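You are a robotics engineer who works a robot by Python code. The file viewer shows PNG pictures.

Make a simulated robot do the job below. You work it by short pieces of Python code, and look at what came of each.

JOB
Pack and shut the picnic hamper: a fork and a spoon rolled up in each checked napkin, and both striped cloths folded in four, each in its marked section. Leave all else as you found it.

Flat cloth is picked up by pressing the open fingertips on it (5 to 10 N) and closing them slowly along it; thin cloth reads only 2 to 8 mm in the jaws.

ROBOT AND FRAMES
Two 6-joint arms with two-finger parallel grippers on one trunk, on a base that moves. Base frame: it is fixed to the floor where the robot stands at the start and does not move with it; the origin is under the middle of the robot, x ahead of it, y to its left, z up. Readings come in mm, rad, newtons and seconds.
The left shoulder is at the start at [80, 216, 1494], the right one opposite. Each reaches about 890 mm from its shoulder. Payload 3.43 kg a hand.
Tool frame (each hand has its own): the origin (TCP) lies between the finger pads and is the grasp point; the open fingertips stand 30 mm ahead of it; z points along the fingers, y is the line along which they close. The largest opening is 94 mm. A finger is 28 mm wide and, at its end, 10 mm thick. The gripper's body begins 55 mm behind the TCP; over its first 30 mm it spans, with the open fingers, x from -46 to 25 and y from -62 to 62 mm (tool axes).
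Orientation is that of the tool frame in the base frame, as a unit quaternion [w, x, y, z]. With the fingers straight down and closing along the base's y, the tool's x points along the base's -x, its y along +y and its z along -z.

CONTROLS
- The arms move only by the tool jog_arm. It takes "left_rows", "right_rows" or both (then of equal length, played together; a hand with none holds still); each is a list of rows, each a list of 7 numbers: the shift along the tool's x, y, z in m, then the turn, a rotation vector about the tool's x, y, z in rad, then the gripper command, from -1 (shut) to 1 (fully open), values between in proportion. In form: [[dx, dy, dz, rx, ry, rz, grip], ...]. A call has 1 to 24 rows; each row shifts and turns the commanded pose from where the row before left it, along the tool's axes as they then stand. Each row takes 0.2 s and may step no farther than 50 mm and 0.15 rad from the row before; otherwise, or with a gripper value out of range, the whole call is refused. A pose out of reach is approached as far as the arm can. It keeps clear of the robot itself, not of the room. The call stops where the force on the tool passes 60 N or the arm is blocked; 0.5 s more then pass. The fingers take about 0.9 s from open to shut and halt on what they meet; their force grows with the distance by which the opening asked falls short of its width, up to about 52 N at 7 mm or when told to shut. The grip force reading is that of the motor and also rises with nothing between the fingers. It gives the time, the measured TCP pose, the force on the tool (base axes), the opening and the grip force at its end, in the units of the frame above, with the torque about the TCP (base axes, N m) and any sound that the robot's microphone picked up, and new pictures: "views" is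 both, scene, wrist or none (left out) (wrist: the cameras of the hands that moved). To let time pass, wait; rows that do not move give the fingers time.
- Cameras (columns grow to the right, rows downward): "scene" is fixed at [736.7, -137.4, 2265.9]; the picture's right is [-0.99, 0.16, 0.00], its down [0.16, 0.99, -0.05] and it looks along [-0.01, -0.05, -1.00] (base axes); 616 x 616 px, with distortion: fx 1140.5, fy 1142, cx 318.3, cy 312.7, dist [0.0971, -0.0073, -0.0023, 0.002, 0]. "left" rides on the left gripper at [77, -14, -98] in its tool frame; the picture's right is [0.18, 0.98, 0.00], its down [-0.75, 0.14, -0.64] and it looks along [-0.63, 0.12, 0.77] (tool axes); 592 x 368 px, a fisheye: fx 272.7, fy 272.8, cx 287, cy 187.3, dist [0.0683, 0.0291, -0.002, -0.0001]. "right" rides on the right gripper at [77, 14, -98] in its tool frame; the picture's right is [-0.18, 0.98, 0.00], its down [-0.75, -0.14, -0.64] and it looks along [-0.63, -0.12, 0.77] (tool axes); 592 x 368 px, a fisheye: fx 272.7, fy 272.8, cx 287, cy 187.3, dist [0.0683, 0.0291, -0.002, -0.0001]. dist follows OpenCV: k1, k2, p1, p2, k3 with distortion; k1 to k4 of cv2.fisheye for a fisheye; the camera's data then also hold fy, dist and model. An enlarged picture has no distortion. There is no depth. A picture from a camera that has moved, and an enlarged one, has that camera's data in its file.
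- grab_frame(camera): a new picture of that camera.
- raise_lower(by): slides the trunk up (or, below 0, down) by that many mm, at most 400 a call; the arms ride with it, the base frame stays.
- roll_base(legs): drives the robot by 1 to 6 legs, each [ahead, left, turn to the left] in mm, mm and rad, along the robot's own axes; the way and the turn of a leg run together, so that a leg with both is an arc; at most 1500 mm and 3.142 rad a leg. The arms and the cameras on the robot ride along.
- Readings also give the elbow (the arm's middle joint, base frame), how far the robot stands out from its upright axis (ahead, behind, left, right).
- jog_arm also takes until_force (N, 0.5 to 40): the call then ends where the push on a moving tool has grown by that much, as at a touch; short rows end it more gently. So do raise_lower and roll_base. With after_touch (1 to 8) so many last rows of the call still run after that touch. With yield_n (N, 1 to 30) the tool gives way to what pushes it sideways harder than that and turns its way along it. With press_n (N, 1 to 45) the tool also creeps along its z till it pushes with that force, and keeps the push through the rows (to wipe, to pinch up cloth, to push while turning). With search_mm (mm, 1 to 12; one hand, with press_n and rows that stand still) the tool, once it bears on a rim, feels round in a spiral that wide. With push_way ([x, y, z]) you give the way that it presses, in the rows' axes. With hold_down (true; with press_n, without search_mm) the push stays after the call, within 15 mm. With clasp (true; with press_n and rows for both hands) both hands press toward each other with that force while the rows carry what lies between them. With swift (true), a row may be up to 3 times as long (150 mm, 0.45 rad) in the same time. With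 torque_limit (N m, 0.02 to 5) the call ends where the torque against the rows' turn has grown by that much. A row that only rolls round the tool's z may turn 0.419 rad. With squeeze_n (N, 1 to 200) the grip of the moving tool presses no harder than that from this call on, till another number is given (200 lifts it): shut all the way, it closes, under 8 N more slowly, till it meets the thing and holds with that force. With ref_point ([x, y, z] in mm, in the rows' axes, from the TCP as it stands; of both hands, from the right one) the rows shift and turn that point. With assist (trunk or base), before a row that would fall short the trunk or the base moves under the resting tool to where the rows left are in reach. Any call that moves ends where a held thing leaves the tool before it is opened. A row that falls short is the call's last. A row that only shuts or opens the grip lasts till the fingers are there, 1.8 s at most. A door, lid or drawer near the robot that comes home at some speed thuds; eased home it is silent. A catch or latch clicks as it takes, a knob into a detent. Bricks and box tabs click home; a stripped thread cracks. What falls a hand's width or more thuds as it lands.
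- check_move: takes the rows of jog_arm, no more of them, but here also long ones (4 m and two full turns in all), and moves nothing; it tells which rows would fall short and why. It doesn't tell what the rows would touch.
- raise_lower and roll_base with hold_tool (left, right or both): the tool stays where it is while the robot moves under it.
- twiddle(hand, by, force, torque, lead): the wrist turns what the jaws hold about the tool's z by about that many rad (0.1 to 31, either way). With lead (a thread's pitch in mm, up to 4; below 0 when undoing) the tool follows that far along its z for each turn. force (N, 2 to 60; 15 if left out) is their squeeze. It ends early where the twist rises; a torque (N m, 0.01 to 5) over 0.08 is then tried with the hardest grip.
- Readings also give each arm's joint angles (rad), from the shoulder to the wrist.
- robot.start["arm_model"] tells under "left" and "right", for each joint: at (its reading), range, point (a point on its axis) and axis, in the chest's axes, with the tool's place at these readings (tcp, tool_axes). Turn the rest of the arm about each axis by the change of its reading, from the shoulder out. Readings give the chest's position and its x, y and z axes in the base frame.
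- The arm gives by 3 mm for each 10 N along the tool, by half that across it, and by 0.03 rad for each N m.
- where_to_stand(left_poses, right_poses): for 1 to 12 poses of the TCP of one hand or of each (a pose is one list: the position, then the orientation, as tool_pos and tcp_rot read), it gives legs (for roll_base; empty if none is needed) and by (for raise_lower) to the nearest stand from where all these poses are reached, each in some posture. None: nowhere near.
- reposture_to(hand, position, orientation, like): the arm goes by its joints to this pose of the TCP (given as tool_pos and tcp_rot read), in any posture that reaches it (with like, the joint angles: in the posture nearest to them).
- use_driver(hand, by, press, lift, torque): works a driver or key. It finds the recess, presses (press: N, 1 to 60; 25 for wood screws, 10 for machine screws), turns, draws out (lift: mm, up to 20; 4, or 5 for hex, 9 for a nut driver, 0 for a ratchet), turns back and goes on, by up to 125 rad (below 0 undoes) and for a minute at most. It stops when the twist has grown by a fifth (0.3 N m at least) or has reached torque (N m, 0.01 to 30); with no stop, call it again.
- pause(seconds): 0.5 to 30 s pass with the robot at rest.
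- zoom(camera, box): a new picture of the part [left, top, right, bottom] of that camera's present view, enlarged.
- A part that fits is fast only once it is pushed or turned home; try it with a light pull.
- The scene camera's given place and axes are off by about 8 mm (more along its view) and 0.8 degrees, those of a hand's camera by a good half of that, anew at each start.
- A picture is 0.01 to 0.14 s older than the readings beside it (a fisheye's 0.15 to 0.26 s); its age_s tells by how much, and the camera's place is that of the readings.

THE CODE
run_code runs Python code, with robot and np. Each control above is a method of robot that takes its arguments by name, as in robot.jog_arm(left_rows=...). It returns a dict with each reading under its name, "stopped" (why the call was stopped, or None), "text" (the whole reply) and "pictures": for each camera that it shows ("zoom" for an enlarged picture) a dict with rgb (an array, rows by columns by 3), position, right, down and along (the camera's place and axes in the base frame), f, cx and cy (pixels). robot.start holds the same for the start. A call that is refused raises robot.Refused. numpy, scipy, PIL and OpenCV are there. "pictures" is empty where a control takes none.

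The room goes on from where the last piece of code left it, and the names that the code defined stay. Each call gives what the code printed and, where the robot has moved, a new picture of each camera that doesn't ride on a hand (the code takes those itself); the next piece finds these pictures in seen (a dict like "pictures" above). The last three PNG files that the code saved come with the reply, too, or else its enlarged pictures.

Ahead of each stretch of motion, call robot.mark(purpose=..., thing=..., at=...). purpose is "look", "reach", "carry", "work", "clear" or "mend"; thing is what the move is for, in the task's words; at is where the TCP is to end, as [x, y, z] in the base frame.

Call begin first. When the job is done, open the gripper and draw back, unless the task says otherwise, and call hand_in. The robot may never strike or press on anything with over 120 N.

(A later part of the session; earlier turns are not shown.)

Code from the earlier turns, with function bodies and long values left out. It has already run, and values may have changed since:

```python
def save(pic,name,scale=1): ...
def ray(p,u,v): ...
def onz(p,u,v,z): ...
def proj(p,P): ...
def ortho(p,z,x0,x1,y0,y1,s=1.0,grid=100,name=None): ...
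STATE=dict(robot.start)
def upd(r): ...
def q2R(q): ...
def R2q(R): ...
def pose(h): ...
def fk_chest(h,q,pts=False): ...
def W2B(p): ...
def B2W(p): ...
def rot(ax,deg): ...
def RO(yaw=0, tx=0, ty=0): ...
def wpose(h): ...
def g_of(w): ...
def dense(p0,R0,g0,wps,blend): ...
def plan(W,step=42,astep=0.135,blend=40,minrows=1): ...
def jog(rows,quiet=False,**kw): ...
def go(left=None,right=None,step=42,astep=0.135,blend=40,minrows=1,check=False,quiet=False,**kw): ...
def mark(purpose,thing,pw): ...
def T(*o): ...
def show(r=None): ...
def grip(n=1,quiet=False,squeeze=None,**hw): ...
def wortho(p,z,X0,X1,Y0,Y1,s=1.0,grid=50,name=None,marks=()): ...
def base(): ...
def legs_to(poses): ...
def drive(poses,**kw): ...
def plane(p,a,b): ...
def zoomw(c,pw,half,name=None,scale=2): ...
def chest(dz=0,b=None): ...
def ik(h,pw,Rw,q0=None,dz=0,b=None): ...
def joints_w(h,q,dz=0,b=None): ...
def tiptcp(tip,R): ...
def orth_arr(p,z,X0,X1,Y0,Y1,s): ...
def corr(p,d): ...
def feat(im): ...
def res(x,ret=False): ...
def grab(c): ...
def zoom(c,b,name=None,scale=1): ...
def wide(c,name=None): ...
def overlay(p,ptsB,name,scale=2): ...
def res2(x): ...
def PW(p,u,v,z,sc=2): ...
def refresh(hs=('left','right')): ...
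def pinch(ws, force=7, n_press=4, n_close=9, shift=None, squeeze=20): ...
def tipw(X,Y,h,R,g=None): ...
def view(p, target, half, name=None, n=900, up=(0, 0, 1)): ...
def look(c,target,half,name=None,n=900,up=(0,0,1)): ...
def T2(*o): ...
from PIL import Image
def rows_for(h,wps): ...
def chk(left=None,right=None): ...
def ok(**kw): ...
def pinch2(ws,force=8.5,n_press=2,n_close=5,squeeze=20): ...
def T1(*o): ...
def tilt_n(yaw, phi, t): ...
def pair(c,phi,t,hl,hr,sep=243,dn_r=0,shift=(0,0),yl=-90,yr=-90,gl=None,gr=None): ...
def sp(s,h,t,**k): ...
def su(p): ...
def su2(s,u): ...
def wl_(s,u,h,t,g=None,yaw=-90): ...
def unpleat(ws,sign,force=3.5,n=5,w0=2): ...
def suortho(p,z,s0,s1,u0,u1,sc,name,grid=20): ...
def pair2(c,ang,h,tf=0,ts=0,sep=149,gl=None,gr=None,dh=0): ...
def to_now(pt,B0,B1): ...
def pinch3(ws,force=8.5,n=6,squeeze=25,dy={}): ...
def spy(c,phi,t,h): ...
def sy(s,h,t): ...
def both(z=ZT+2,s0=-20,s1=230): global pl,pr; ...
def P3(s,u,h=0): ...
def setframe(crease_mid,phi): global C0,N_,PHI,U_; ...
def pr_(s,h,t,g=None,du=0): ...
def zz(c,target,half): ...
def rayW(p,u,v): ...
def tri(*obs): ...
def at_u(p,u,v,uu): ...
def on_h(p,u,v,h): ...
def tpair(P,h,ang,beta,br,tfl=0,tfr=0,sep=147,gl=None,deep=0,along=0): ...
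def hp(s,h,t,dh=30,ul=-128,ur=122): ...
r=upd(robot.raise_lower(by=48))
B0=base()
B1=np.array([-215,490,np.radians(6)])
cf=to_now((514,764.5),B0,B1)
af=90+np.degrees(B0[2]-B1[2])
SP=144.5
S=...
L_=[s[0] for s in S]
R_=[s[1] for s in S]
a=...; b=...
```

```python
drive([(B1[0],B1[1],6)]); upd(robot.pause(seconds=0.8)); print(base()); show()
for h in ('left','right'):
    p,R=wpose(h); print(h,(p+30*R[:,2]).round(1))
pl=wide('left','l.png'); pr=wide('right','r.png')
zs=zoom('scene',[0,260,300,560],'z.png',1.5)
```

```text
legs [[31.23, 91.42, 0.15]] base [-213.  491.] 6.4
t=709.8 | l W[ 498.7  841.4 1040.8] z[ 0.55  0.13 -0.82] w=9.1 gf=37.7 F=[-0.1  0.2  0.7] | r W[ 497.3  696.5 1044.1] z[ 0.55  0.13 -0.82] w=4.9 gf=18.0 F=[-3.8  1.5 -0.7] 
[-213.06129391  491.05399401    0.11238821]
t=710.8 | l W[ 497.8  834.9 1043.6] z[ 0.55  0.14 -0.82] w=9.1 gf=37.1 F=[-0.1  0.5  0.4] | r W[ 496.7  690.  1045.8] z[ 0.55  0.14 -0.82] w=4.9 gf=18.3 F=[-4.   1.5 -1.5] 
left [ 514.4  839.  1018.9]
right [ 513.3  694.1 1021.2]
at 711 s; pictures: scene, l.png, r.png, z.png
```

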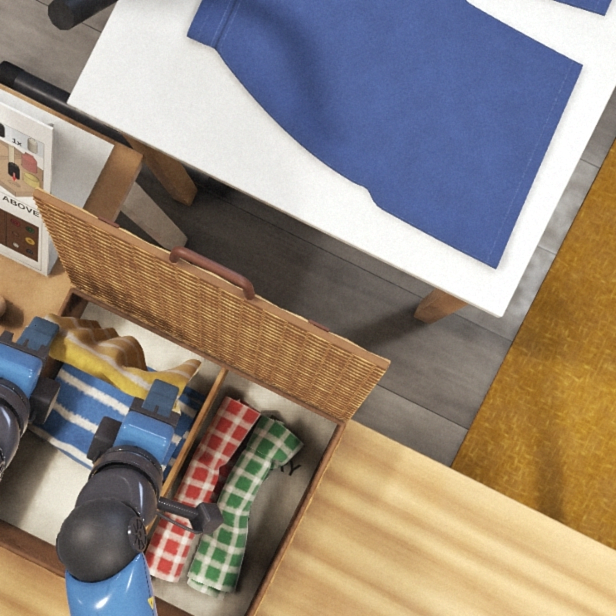

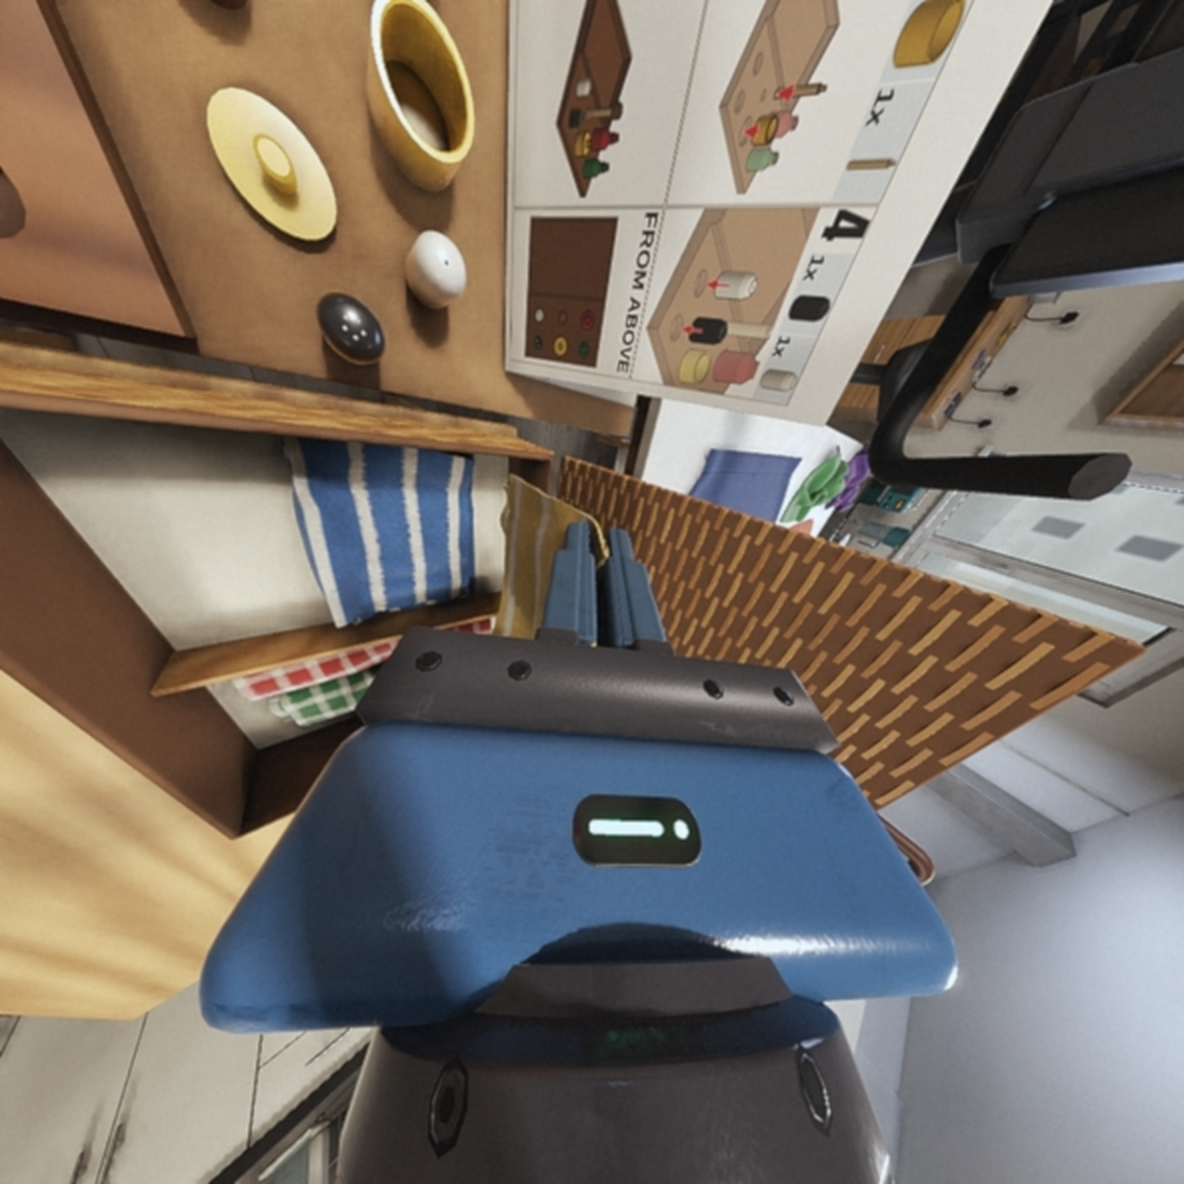

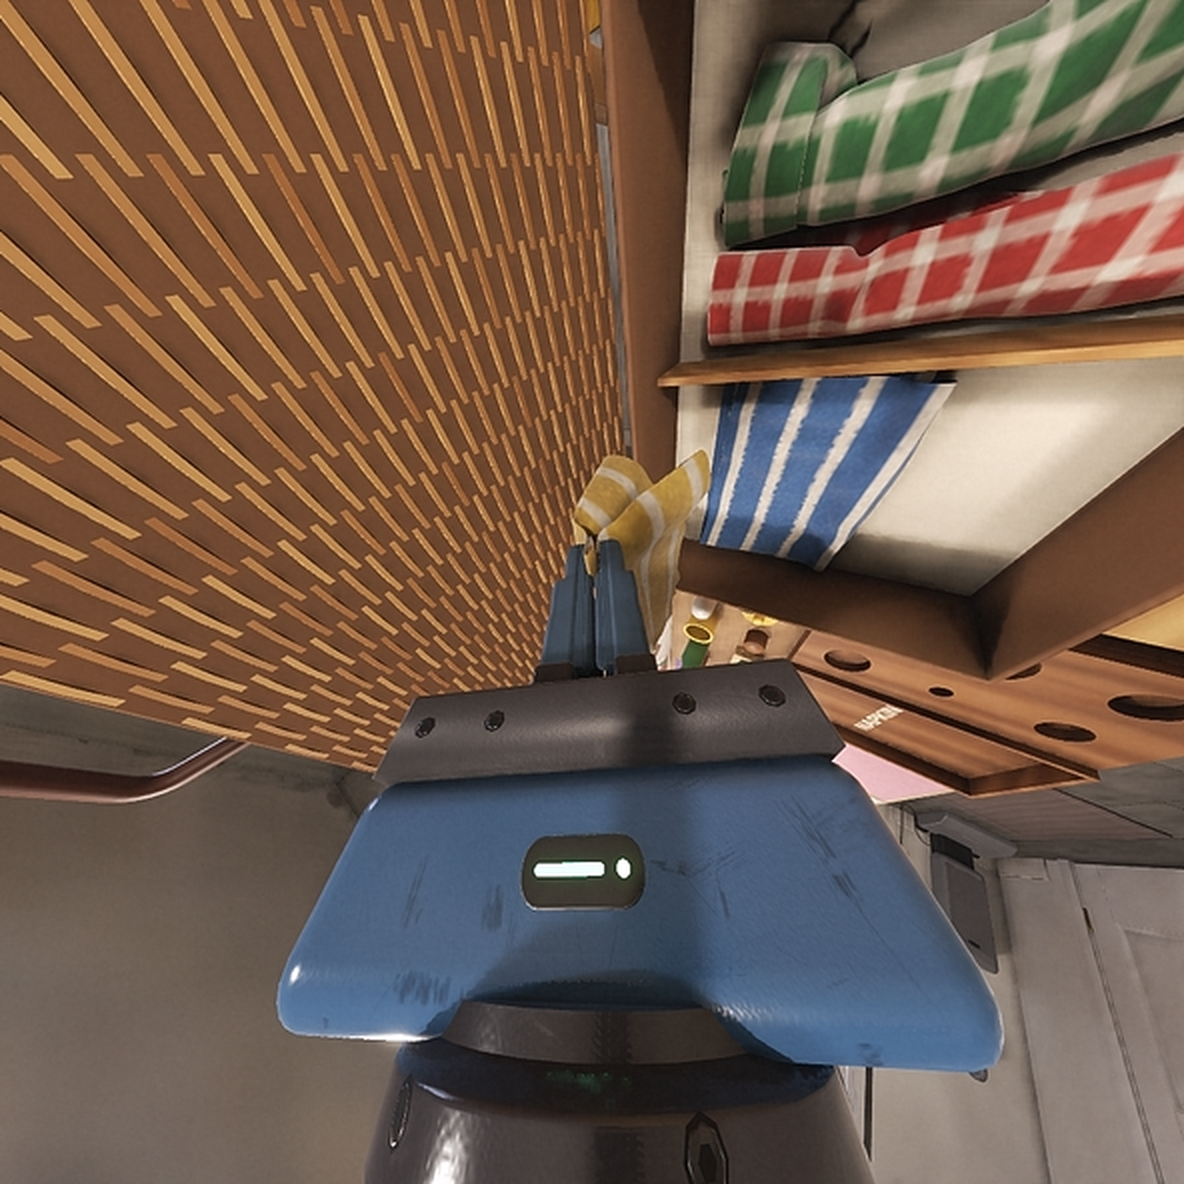

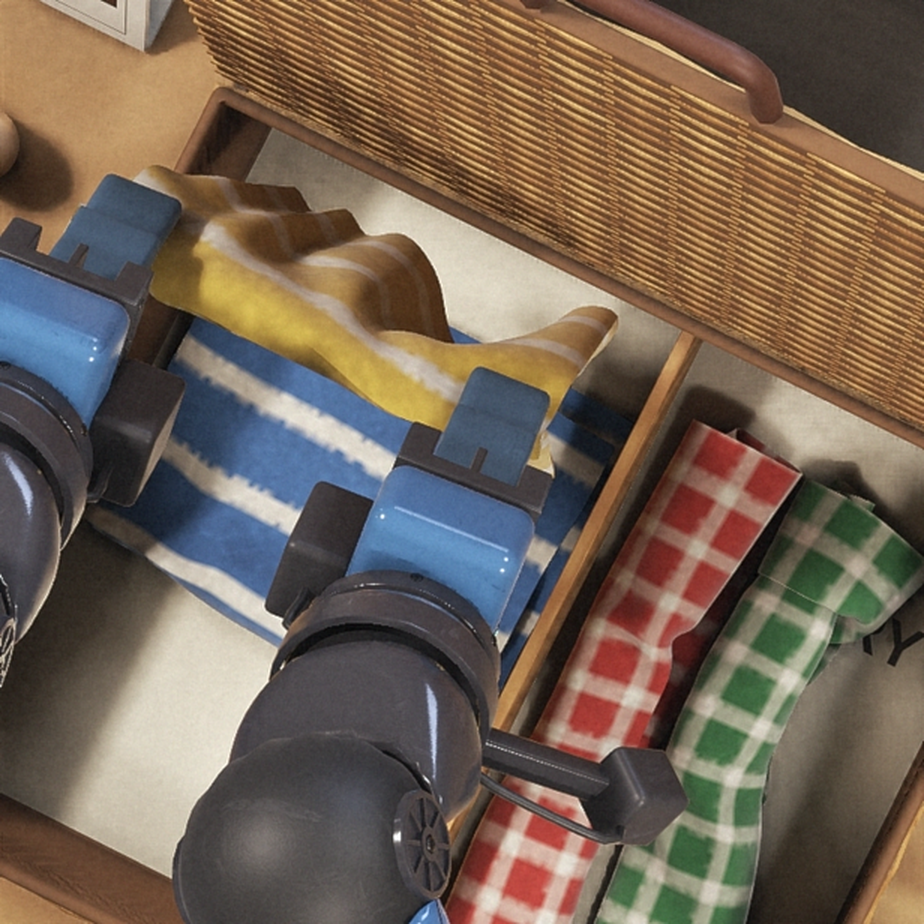

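```python
YC=762
S=pair2((511,YC),90,240,34,8,sep=SP)
go(left=[S[0]],right=[S[1]],step=10,quiet=True)
upd(robot.raise_lower(by=-100)); show(); print(STATE['chest position'])
upd(robot.pause(seconds=0.5))
zs=zoom('scene',[0,260,300,560],'z.png',1.5)
p,R=wpose('right'); b=look('right',p+30*R[:,2]+np.array([0,30,-70.]),100,None)
p,R=wpose('left'); a=look('left',p+30*R[:,2]+np.array([0,-30,-70.]),100,None)
Image.fromarray(np.hstack([a['rgb'],b['rgb']])).resize((1600,800),Image.LANCZOS).save('zz.png')
S=[pair2((484,YC),90,126,32,8,sep=SP),pair2((458,YC),90,106,30,7,sep=SP),pair2((424,YC),90,68,26,6,sep=SP),pair2((404,YC),90,40,23,5,sep=SP),pair2((399,YC),90,29,22,5,sep=SP)]
L_=[s[0] for s in S]; R_=[s[1] for s in S]
ok(left=L_,right=R_,step=18,blend=15)
```

```text
t=713.9 | l W[493.8 832.9 944.3] z[ 0.55  0.14 -0.82] w=9.1 gf=37.2 F=[ 1.   1.4 -1.3] | r W[494.3 688.8 944.9] z[ 0.55  0.14 -0.82] w=4.9 gf=18.5 F=[-3.   2.2  0.3] 
[1166.7, 555.2, 1357.6]
9 every row is in reach
at 715 s; pictures: scene, z.png, zz.png
```

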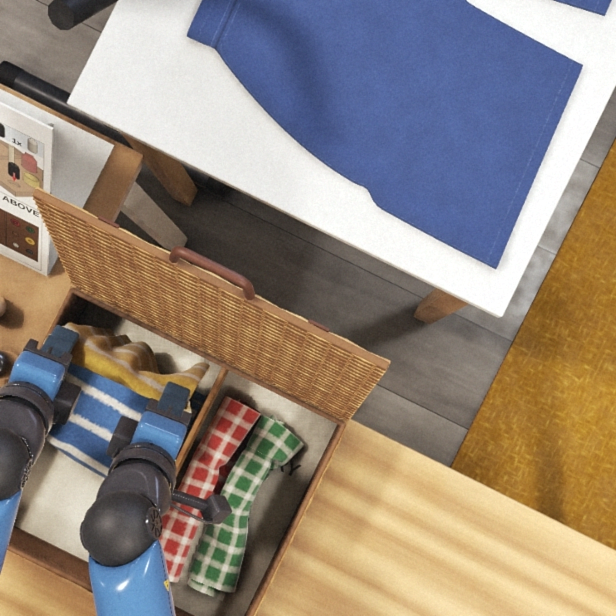

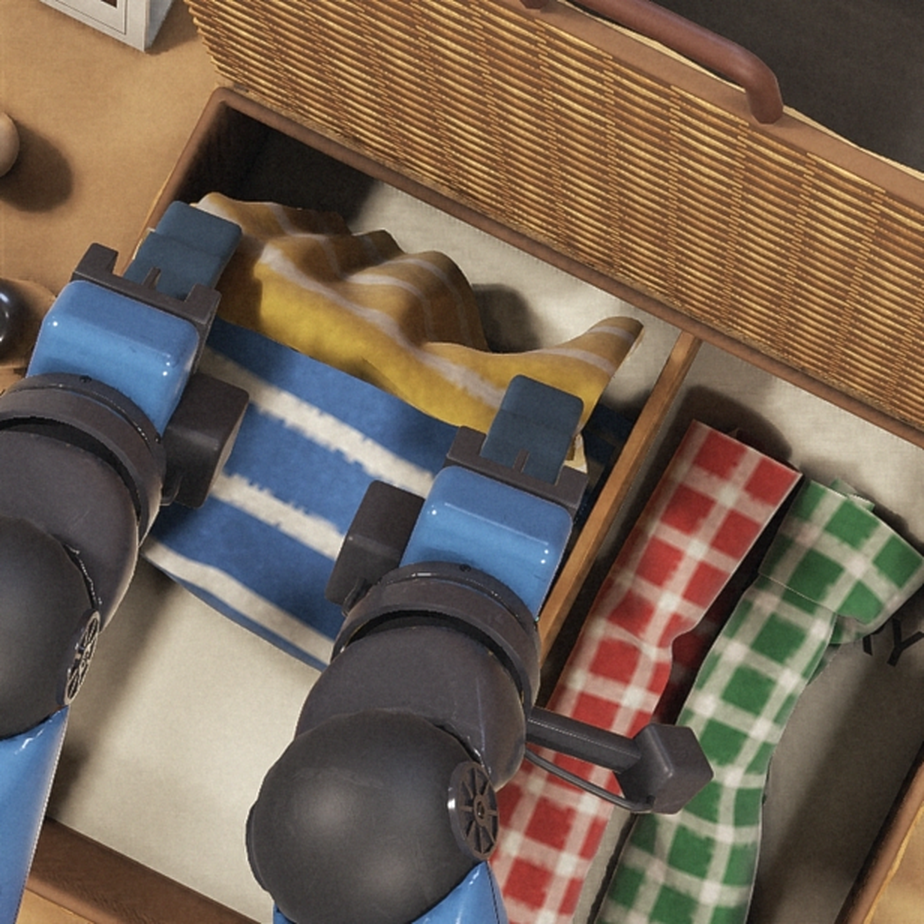

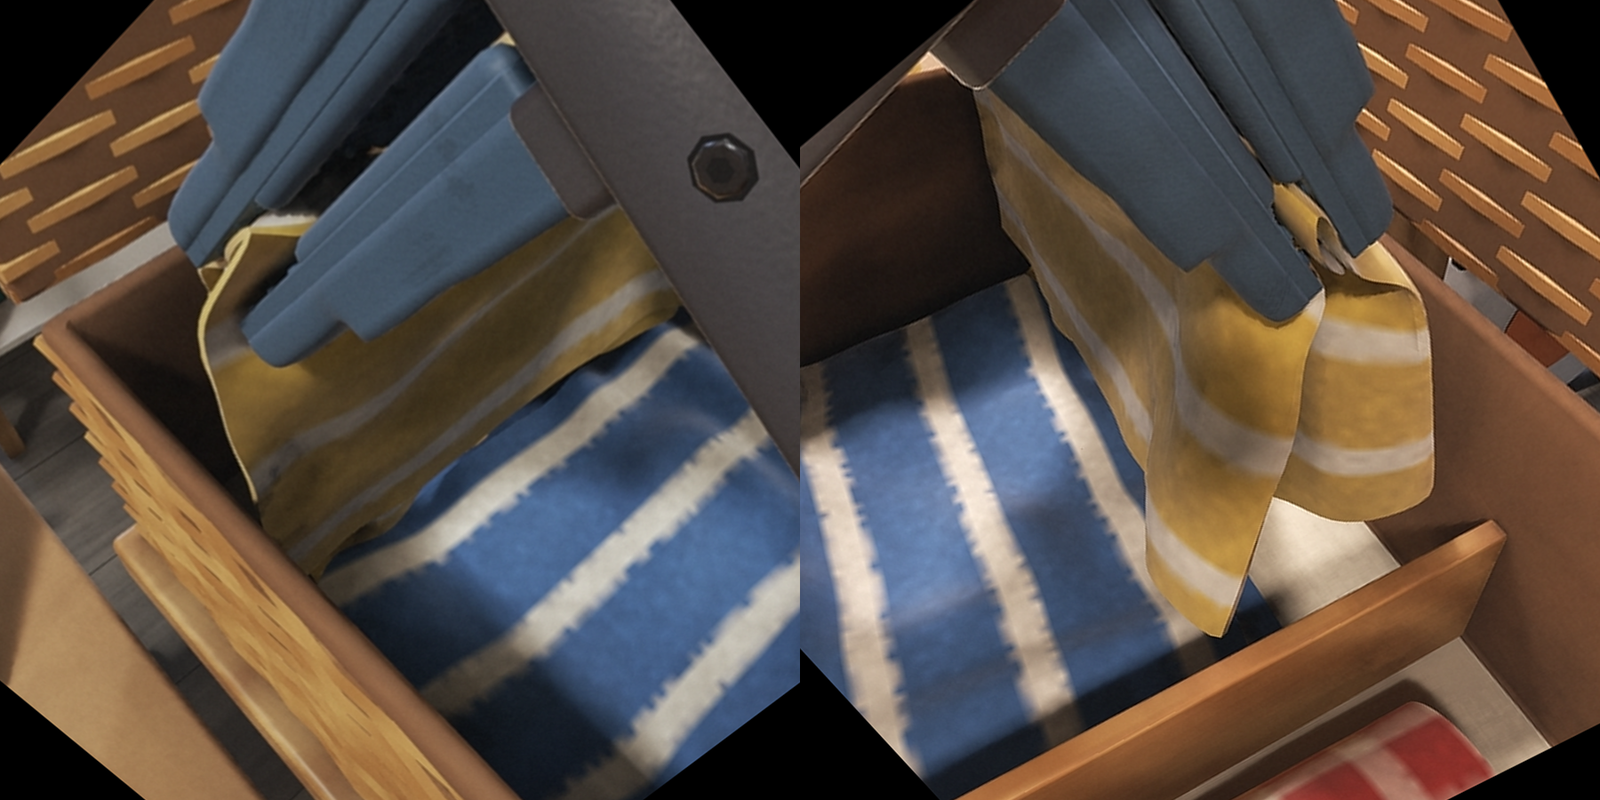

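```python
YC=759
S=[pair2((488,YC),90,128,32,8,sep=SP),pair2((452,YC),90,104,30,7,sep=SP),pair2((419,YC),90,67,26,6,sep=SP),pair2((400,YC),90,41,23,5,sep=SP),pair2((395,YC),90,30,22,5,sep=SP)]
L_=[s[0] for s in S]; R_=[s[1] for s in S]
if ok(left=L_,right=R_,step=18,blend=15):
    go(left=L_,right=R_,step=18,blend=15)
    upd(robot.pause(seconds=0.5))
    zs=zoom('scene',[0,260,300,560],'z.png',1.5)
    p,R=wpose('right'); b=look('right',p+30*R[:,2]+np.array([45,20,-10.]),100,None)
    p,R=wpose('left'); a=look('left',p+30*R[:,2]+np.array([45,-25,-10.]),100,None)
    Image.fromarray(np.hstack([a['rgb'],b['rgb']])).resize((1600,800),Image.LANCZOS).save('zz.png')
```

```text
9 every row is in reach
t=717.5 | l W[384.2 828.4 836.8] z[ 0.38  0.09 -0.92] w=9.1 gf=36.9 F=[1.1 0.7 1.2] | r W[384.4 683.1 836.9] z[ 0.38  0.09 -0.92] w=4.9 gf=17.9 F=[-1.9  3.4  0. ]
at 718 s; pictures: scene, z.png, zz.png
```

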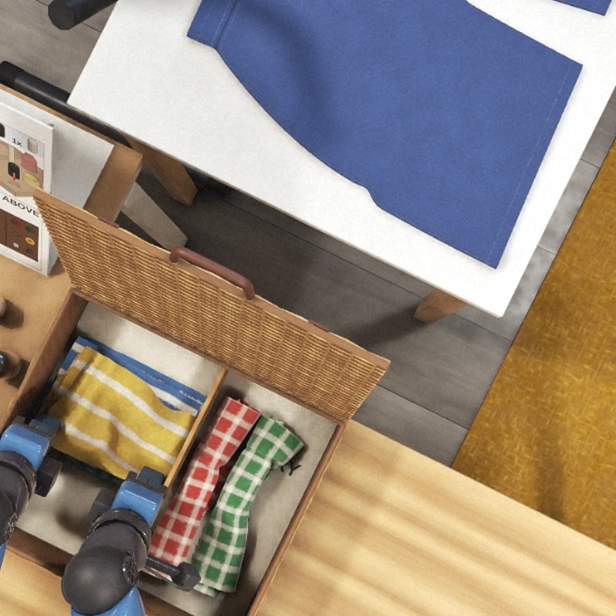

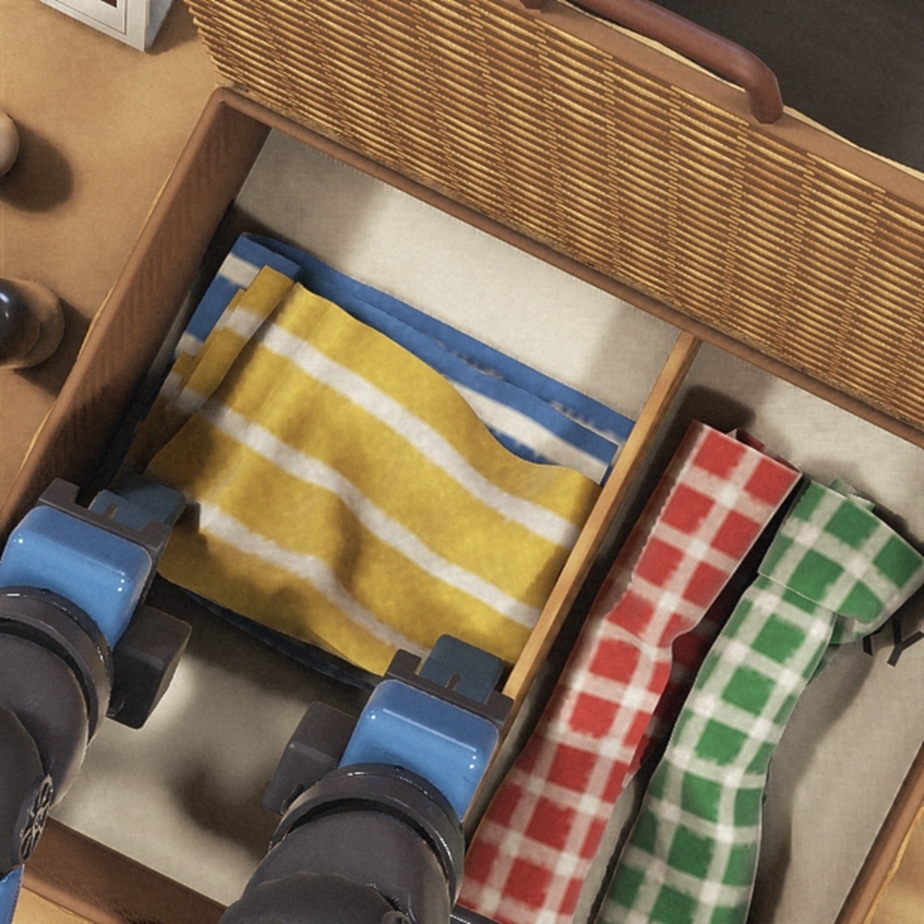

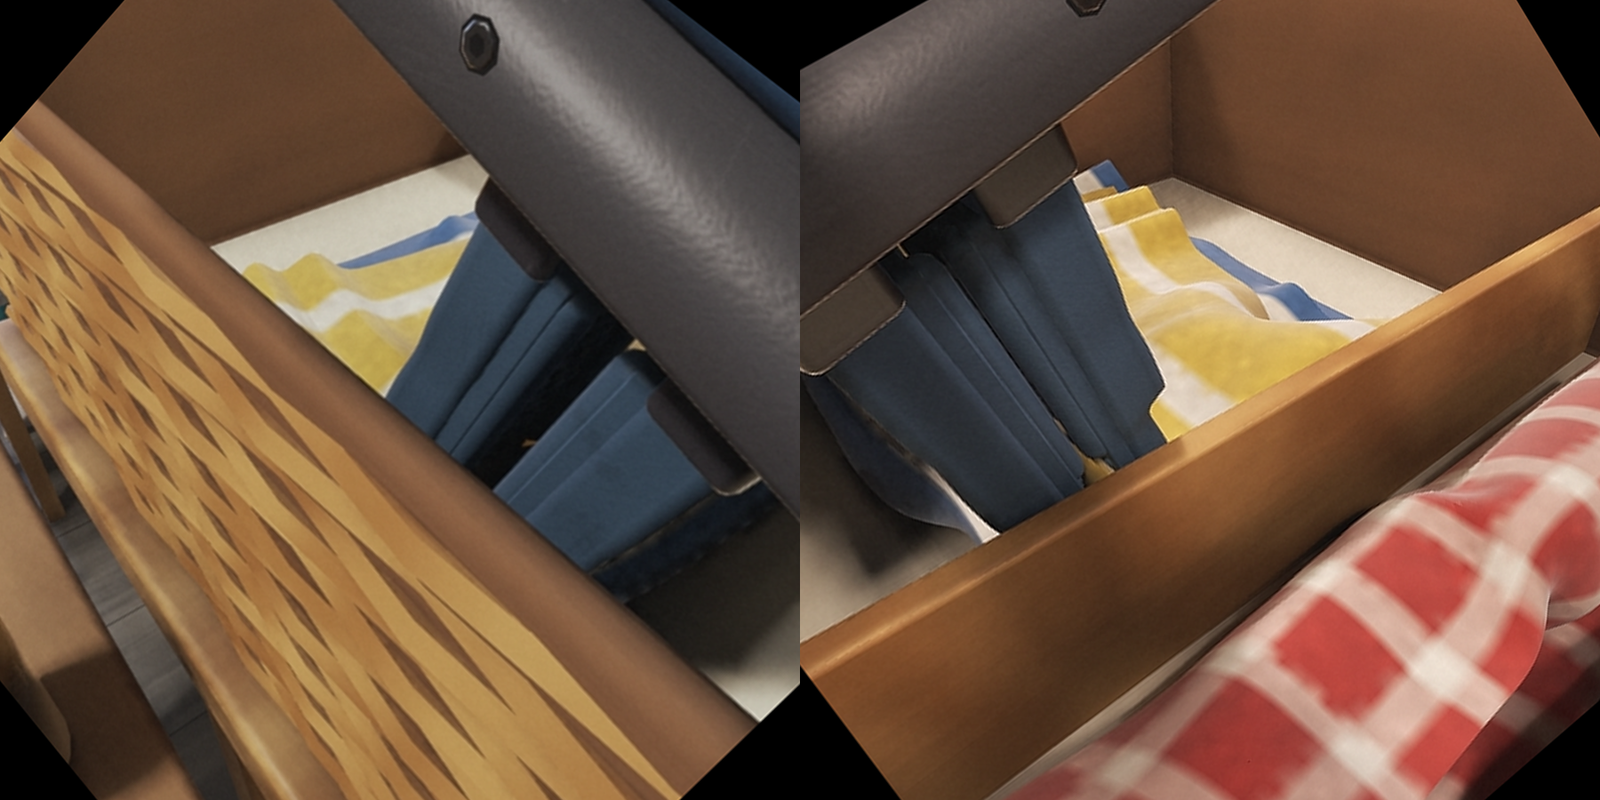

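```python
mark('clear','yellow striped cloth',np.array([365,760,930.]))
grip(left=20,right=18)
g=g_of(22)
S=[pair2((380,YC+1),90,31,20,5,sep=142,gl=g,gr=g),pair2((368,YC+1),90,35,17,5,sep=141,gl=g,gr=g),pair2((366,YC+1),90,55,16,5,sep=140,gl=g,gr=g),pair2((372,YC),90,125,16,5,sep=140,gl=g,gr=g)]
L_=[s[0] for s in S]; R_=[s[1] for s in S]
if ok(left=L_,right=R_,step=16,blend=8):
    go(left=L_,right=R_,step=16,blend=8)
    upd(robot.pause(seconds=0.5))
    zs=zoom('scene',[0,260,300,560],'z.png',1.5)
    b=look('right',np.array([430,750,800.]),120,None)
    a=look('left',np.array([430,780,800.]),120,None)
    Image.fromarray(np.hstack([a['rgb'],b['rgb']])).resize((1700,850),Image.LANCZOS).save('zz.png')
```

```text
t=718.8 | l W[384.5 828.5 836.4] z[ 0.37  0.09 -0.92] w=19.9 gf=0.1 F=[0.8 1.1 0.9] | r W[384.6 683.1 836.5] z[ 0.38  0.09 -0.92] w=17.8 gf=0.1 F=[-1.8  3.1  0. ] 
   {'left_mean force': [0.28, -1.28, 1.0], 'right_mean force': [3.82, -0.25, 0.04]}
8 every row is in reach
t=721.1 | l W[363.6 826.6 933.6] z[ 0.28  0.09 -0.96] w=23.1 gf=0.0 F=[-2.4 -1.8 -0.5] | r W[363.6 686.3 933.4] z[ 0.27  0.09 -0.96] w=22.0 gf=0.1 F=[-0.7  1.6 -2.1]
at 722 s; pictures: scene, z.png, zz.png
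```

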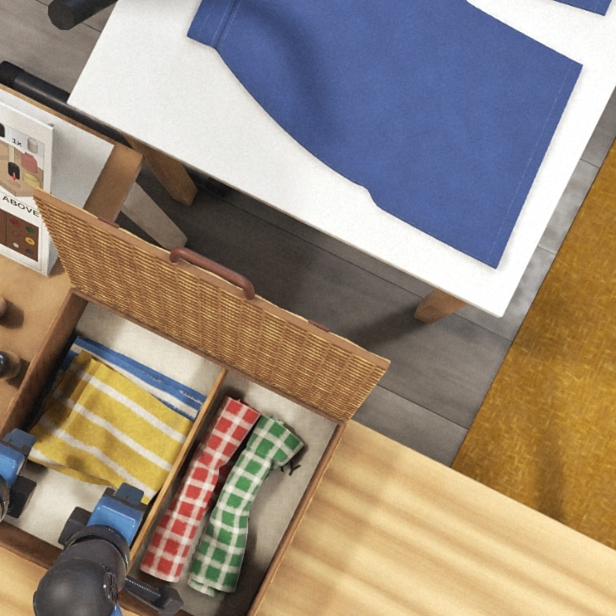

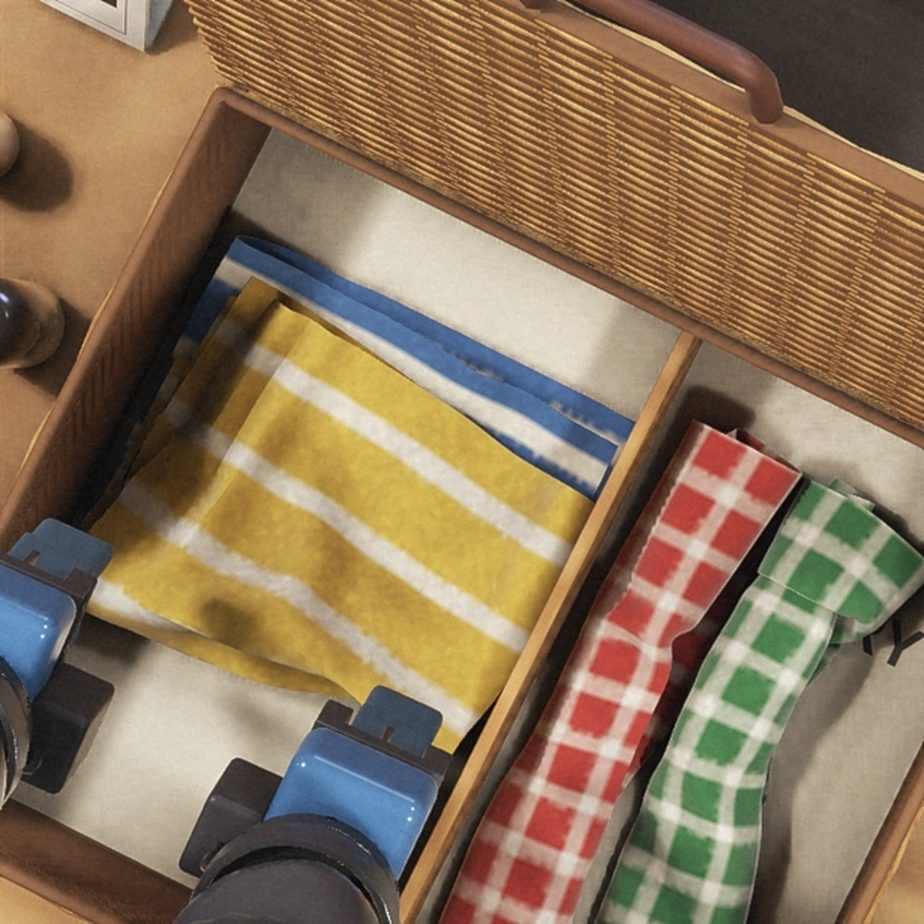

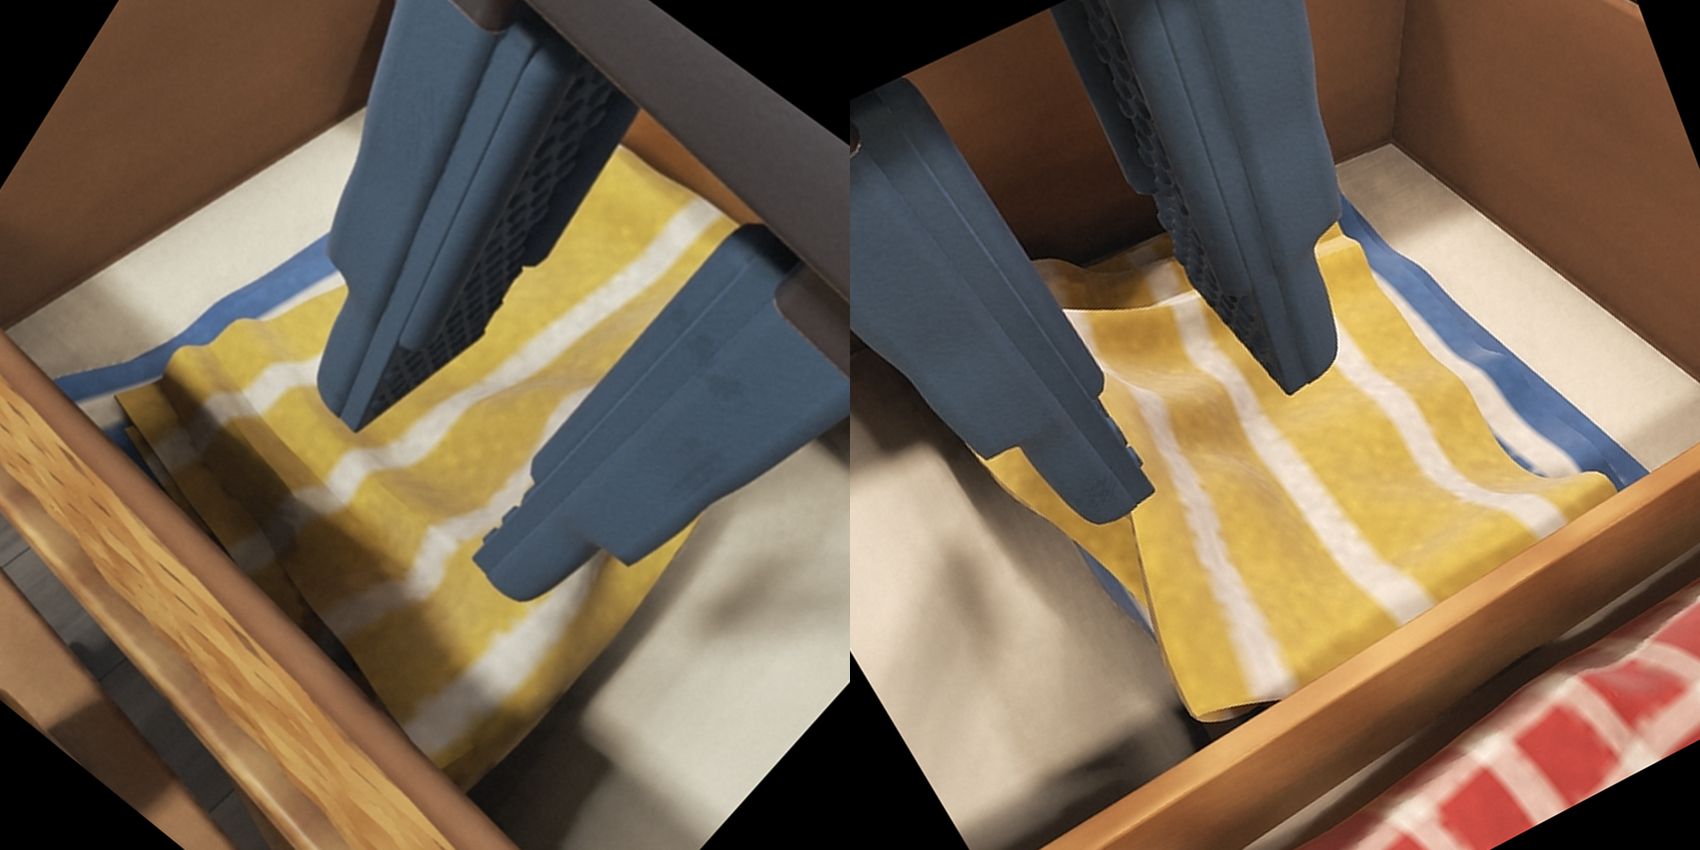

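```python
z1=zoom('scene',[25,335,125,435]); z2=zoom('scene',[115,385,225,495])
f=lambda z: np.clip((z['rgb']/255.)**0.75*255,0,255).astype(np.uint8)
Image.fromarray(np.hstack([f(z1),f(z2)])).resize((1700,850),Image.LANCZOS).save('zz.png')
a=look('left',np.array([460,840,805.]),55,None); Image.fromarray(f(a)).save('a.png')
```

```text
at 722 s; pictures: zz.png, a.png
```

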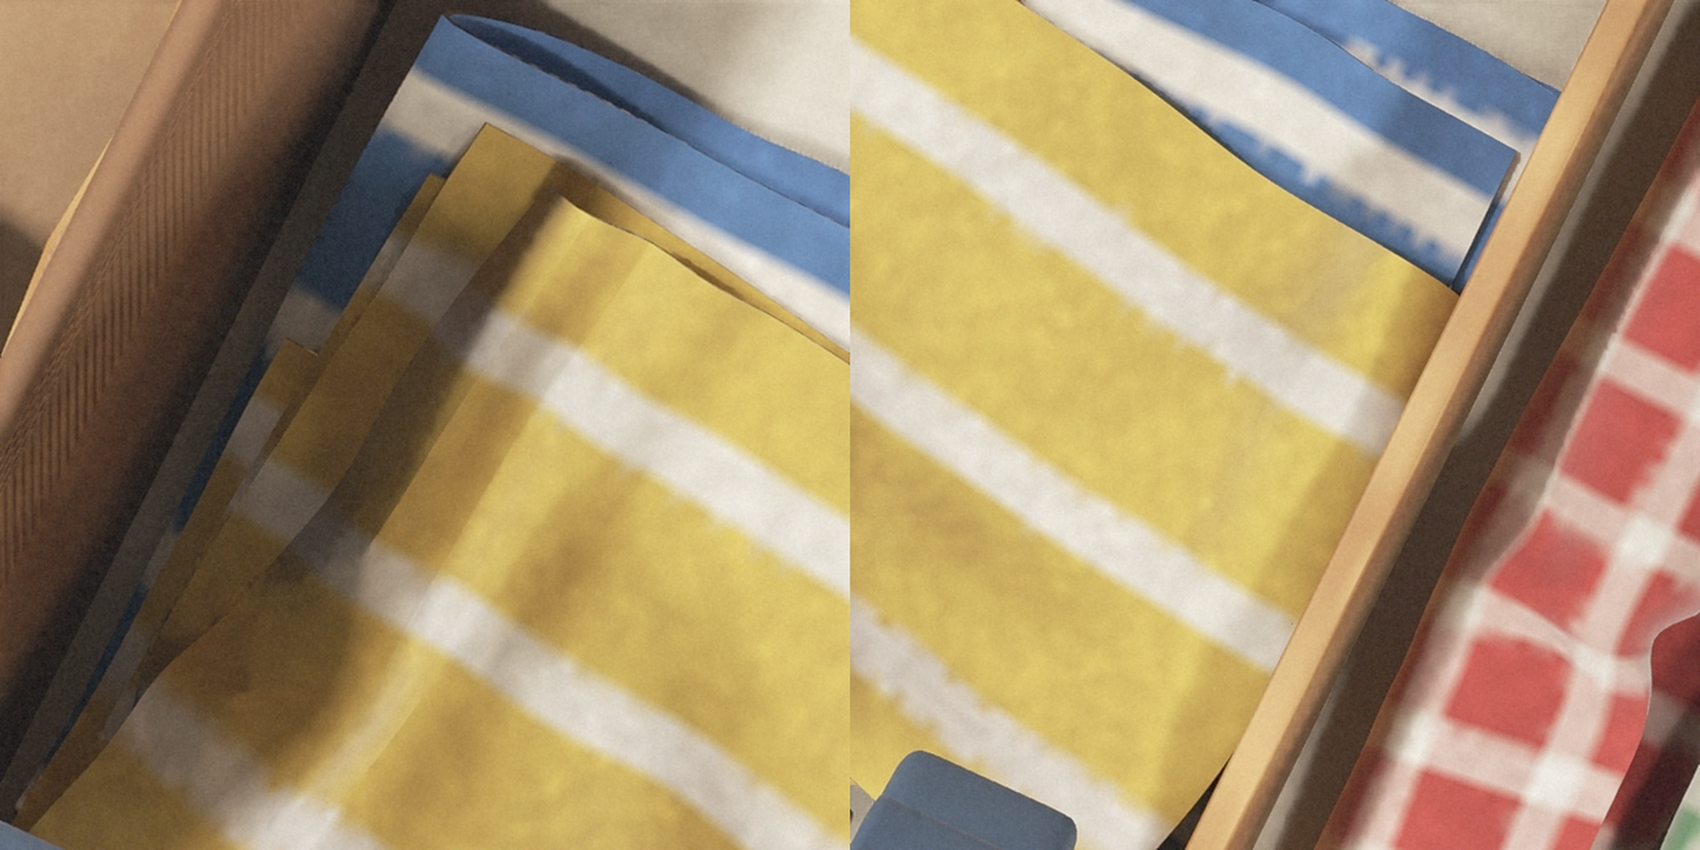

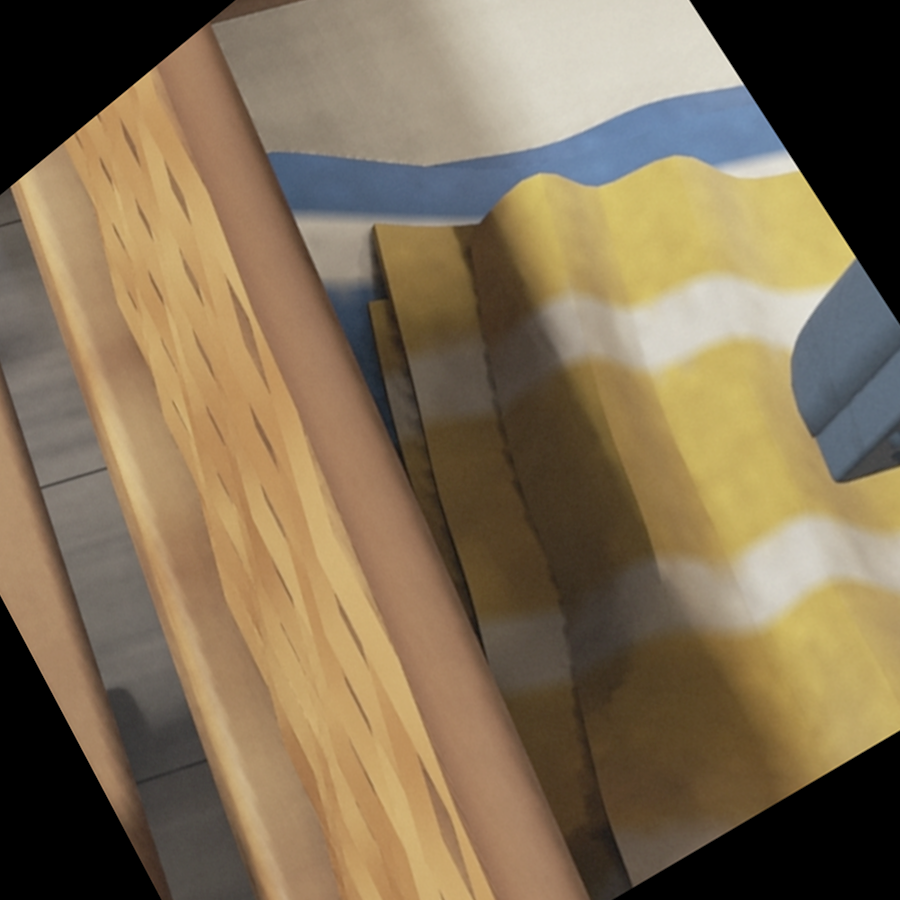

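```python
def avgzoom(c,box,n=6):
    zs_=[zoom(c,box) for i in range(n)]; z=dict(zs_[0]); z['rgb']=np.mean([q['rgb'] for q in zs_],0); return z
z1=avgzoom('scene',[40,350,90,400])
im=np.clip((z1['rgb']/160.)**0.8*255,0,255).astype(np.uint8)
Image.fromarray(im).resize((1200,1200),Image.LANCZOS).save('zz.png')
z2=avgzoom('scene',[15,385,75,445])
im=np.clip((z2['rgb']/160.)**0.8*255,0,255).astype(np.uint8)
Image.fromarray(im).resize((1000,1000),Image.LANCZOS).save('zz2.png')
```

```text
at 722 s; pictures: zz.png, zz2.png
```

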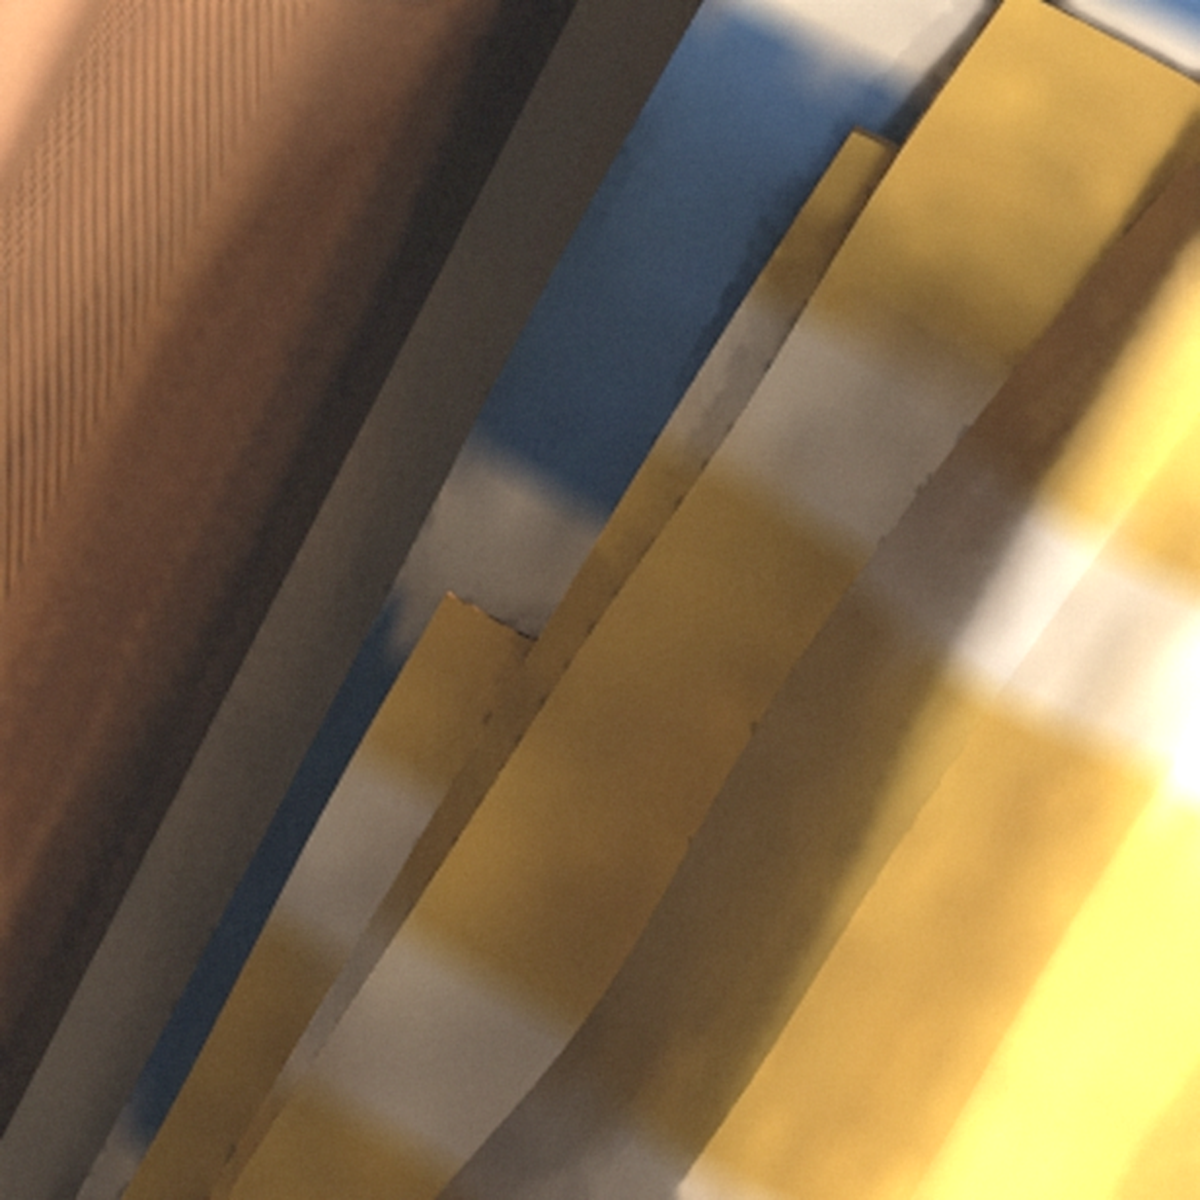

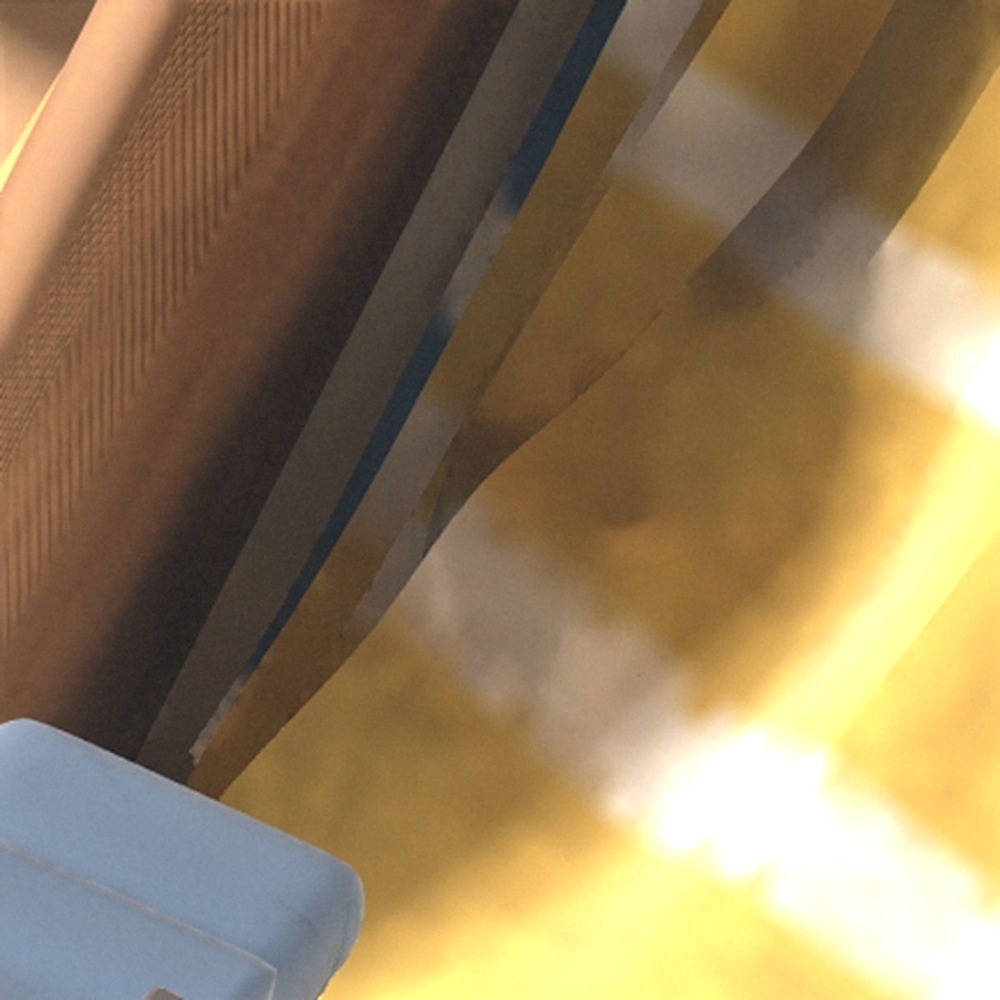

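```python
f=lambda z: np.clip((z['rgb']/255.)**0.75*255,0,255).astype(np.uint8)
bR=look('right',np.array([365,715,800.]),65,None); aL=look('left',np.array([365,810,800.]),65,None)
Image.fromarray(np.hstack([f(aL),f(bR)])).save('zz.png')
zs=zoom('scene',[10,400,170,540]); 
wortho(zs,805,320,540,650,880,4,20,'a.png')
pr=wide('right'); wortho(pr,805,320,540,650,880,4,20,'b.png')
```

```text
at 722 s; pictures: zz.png, a.png, b.png
```

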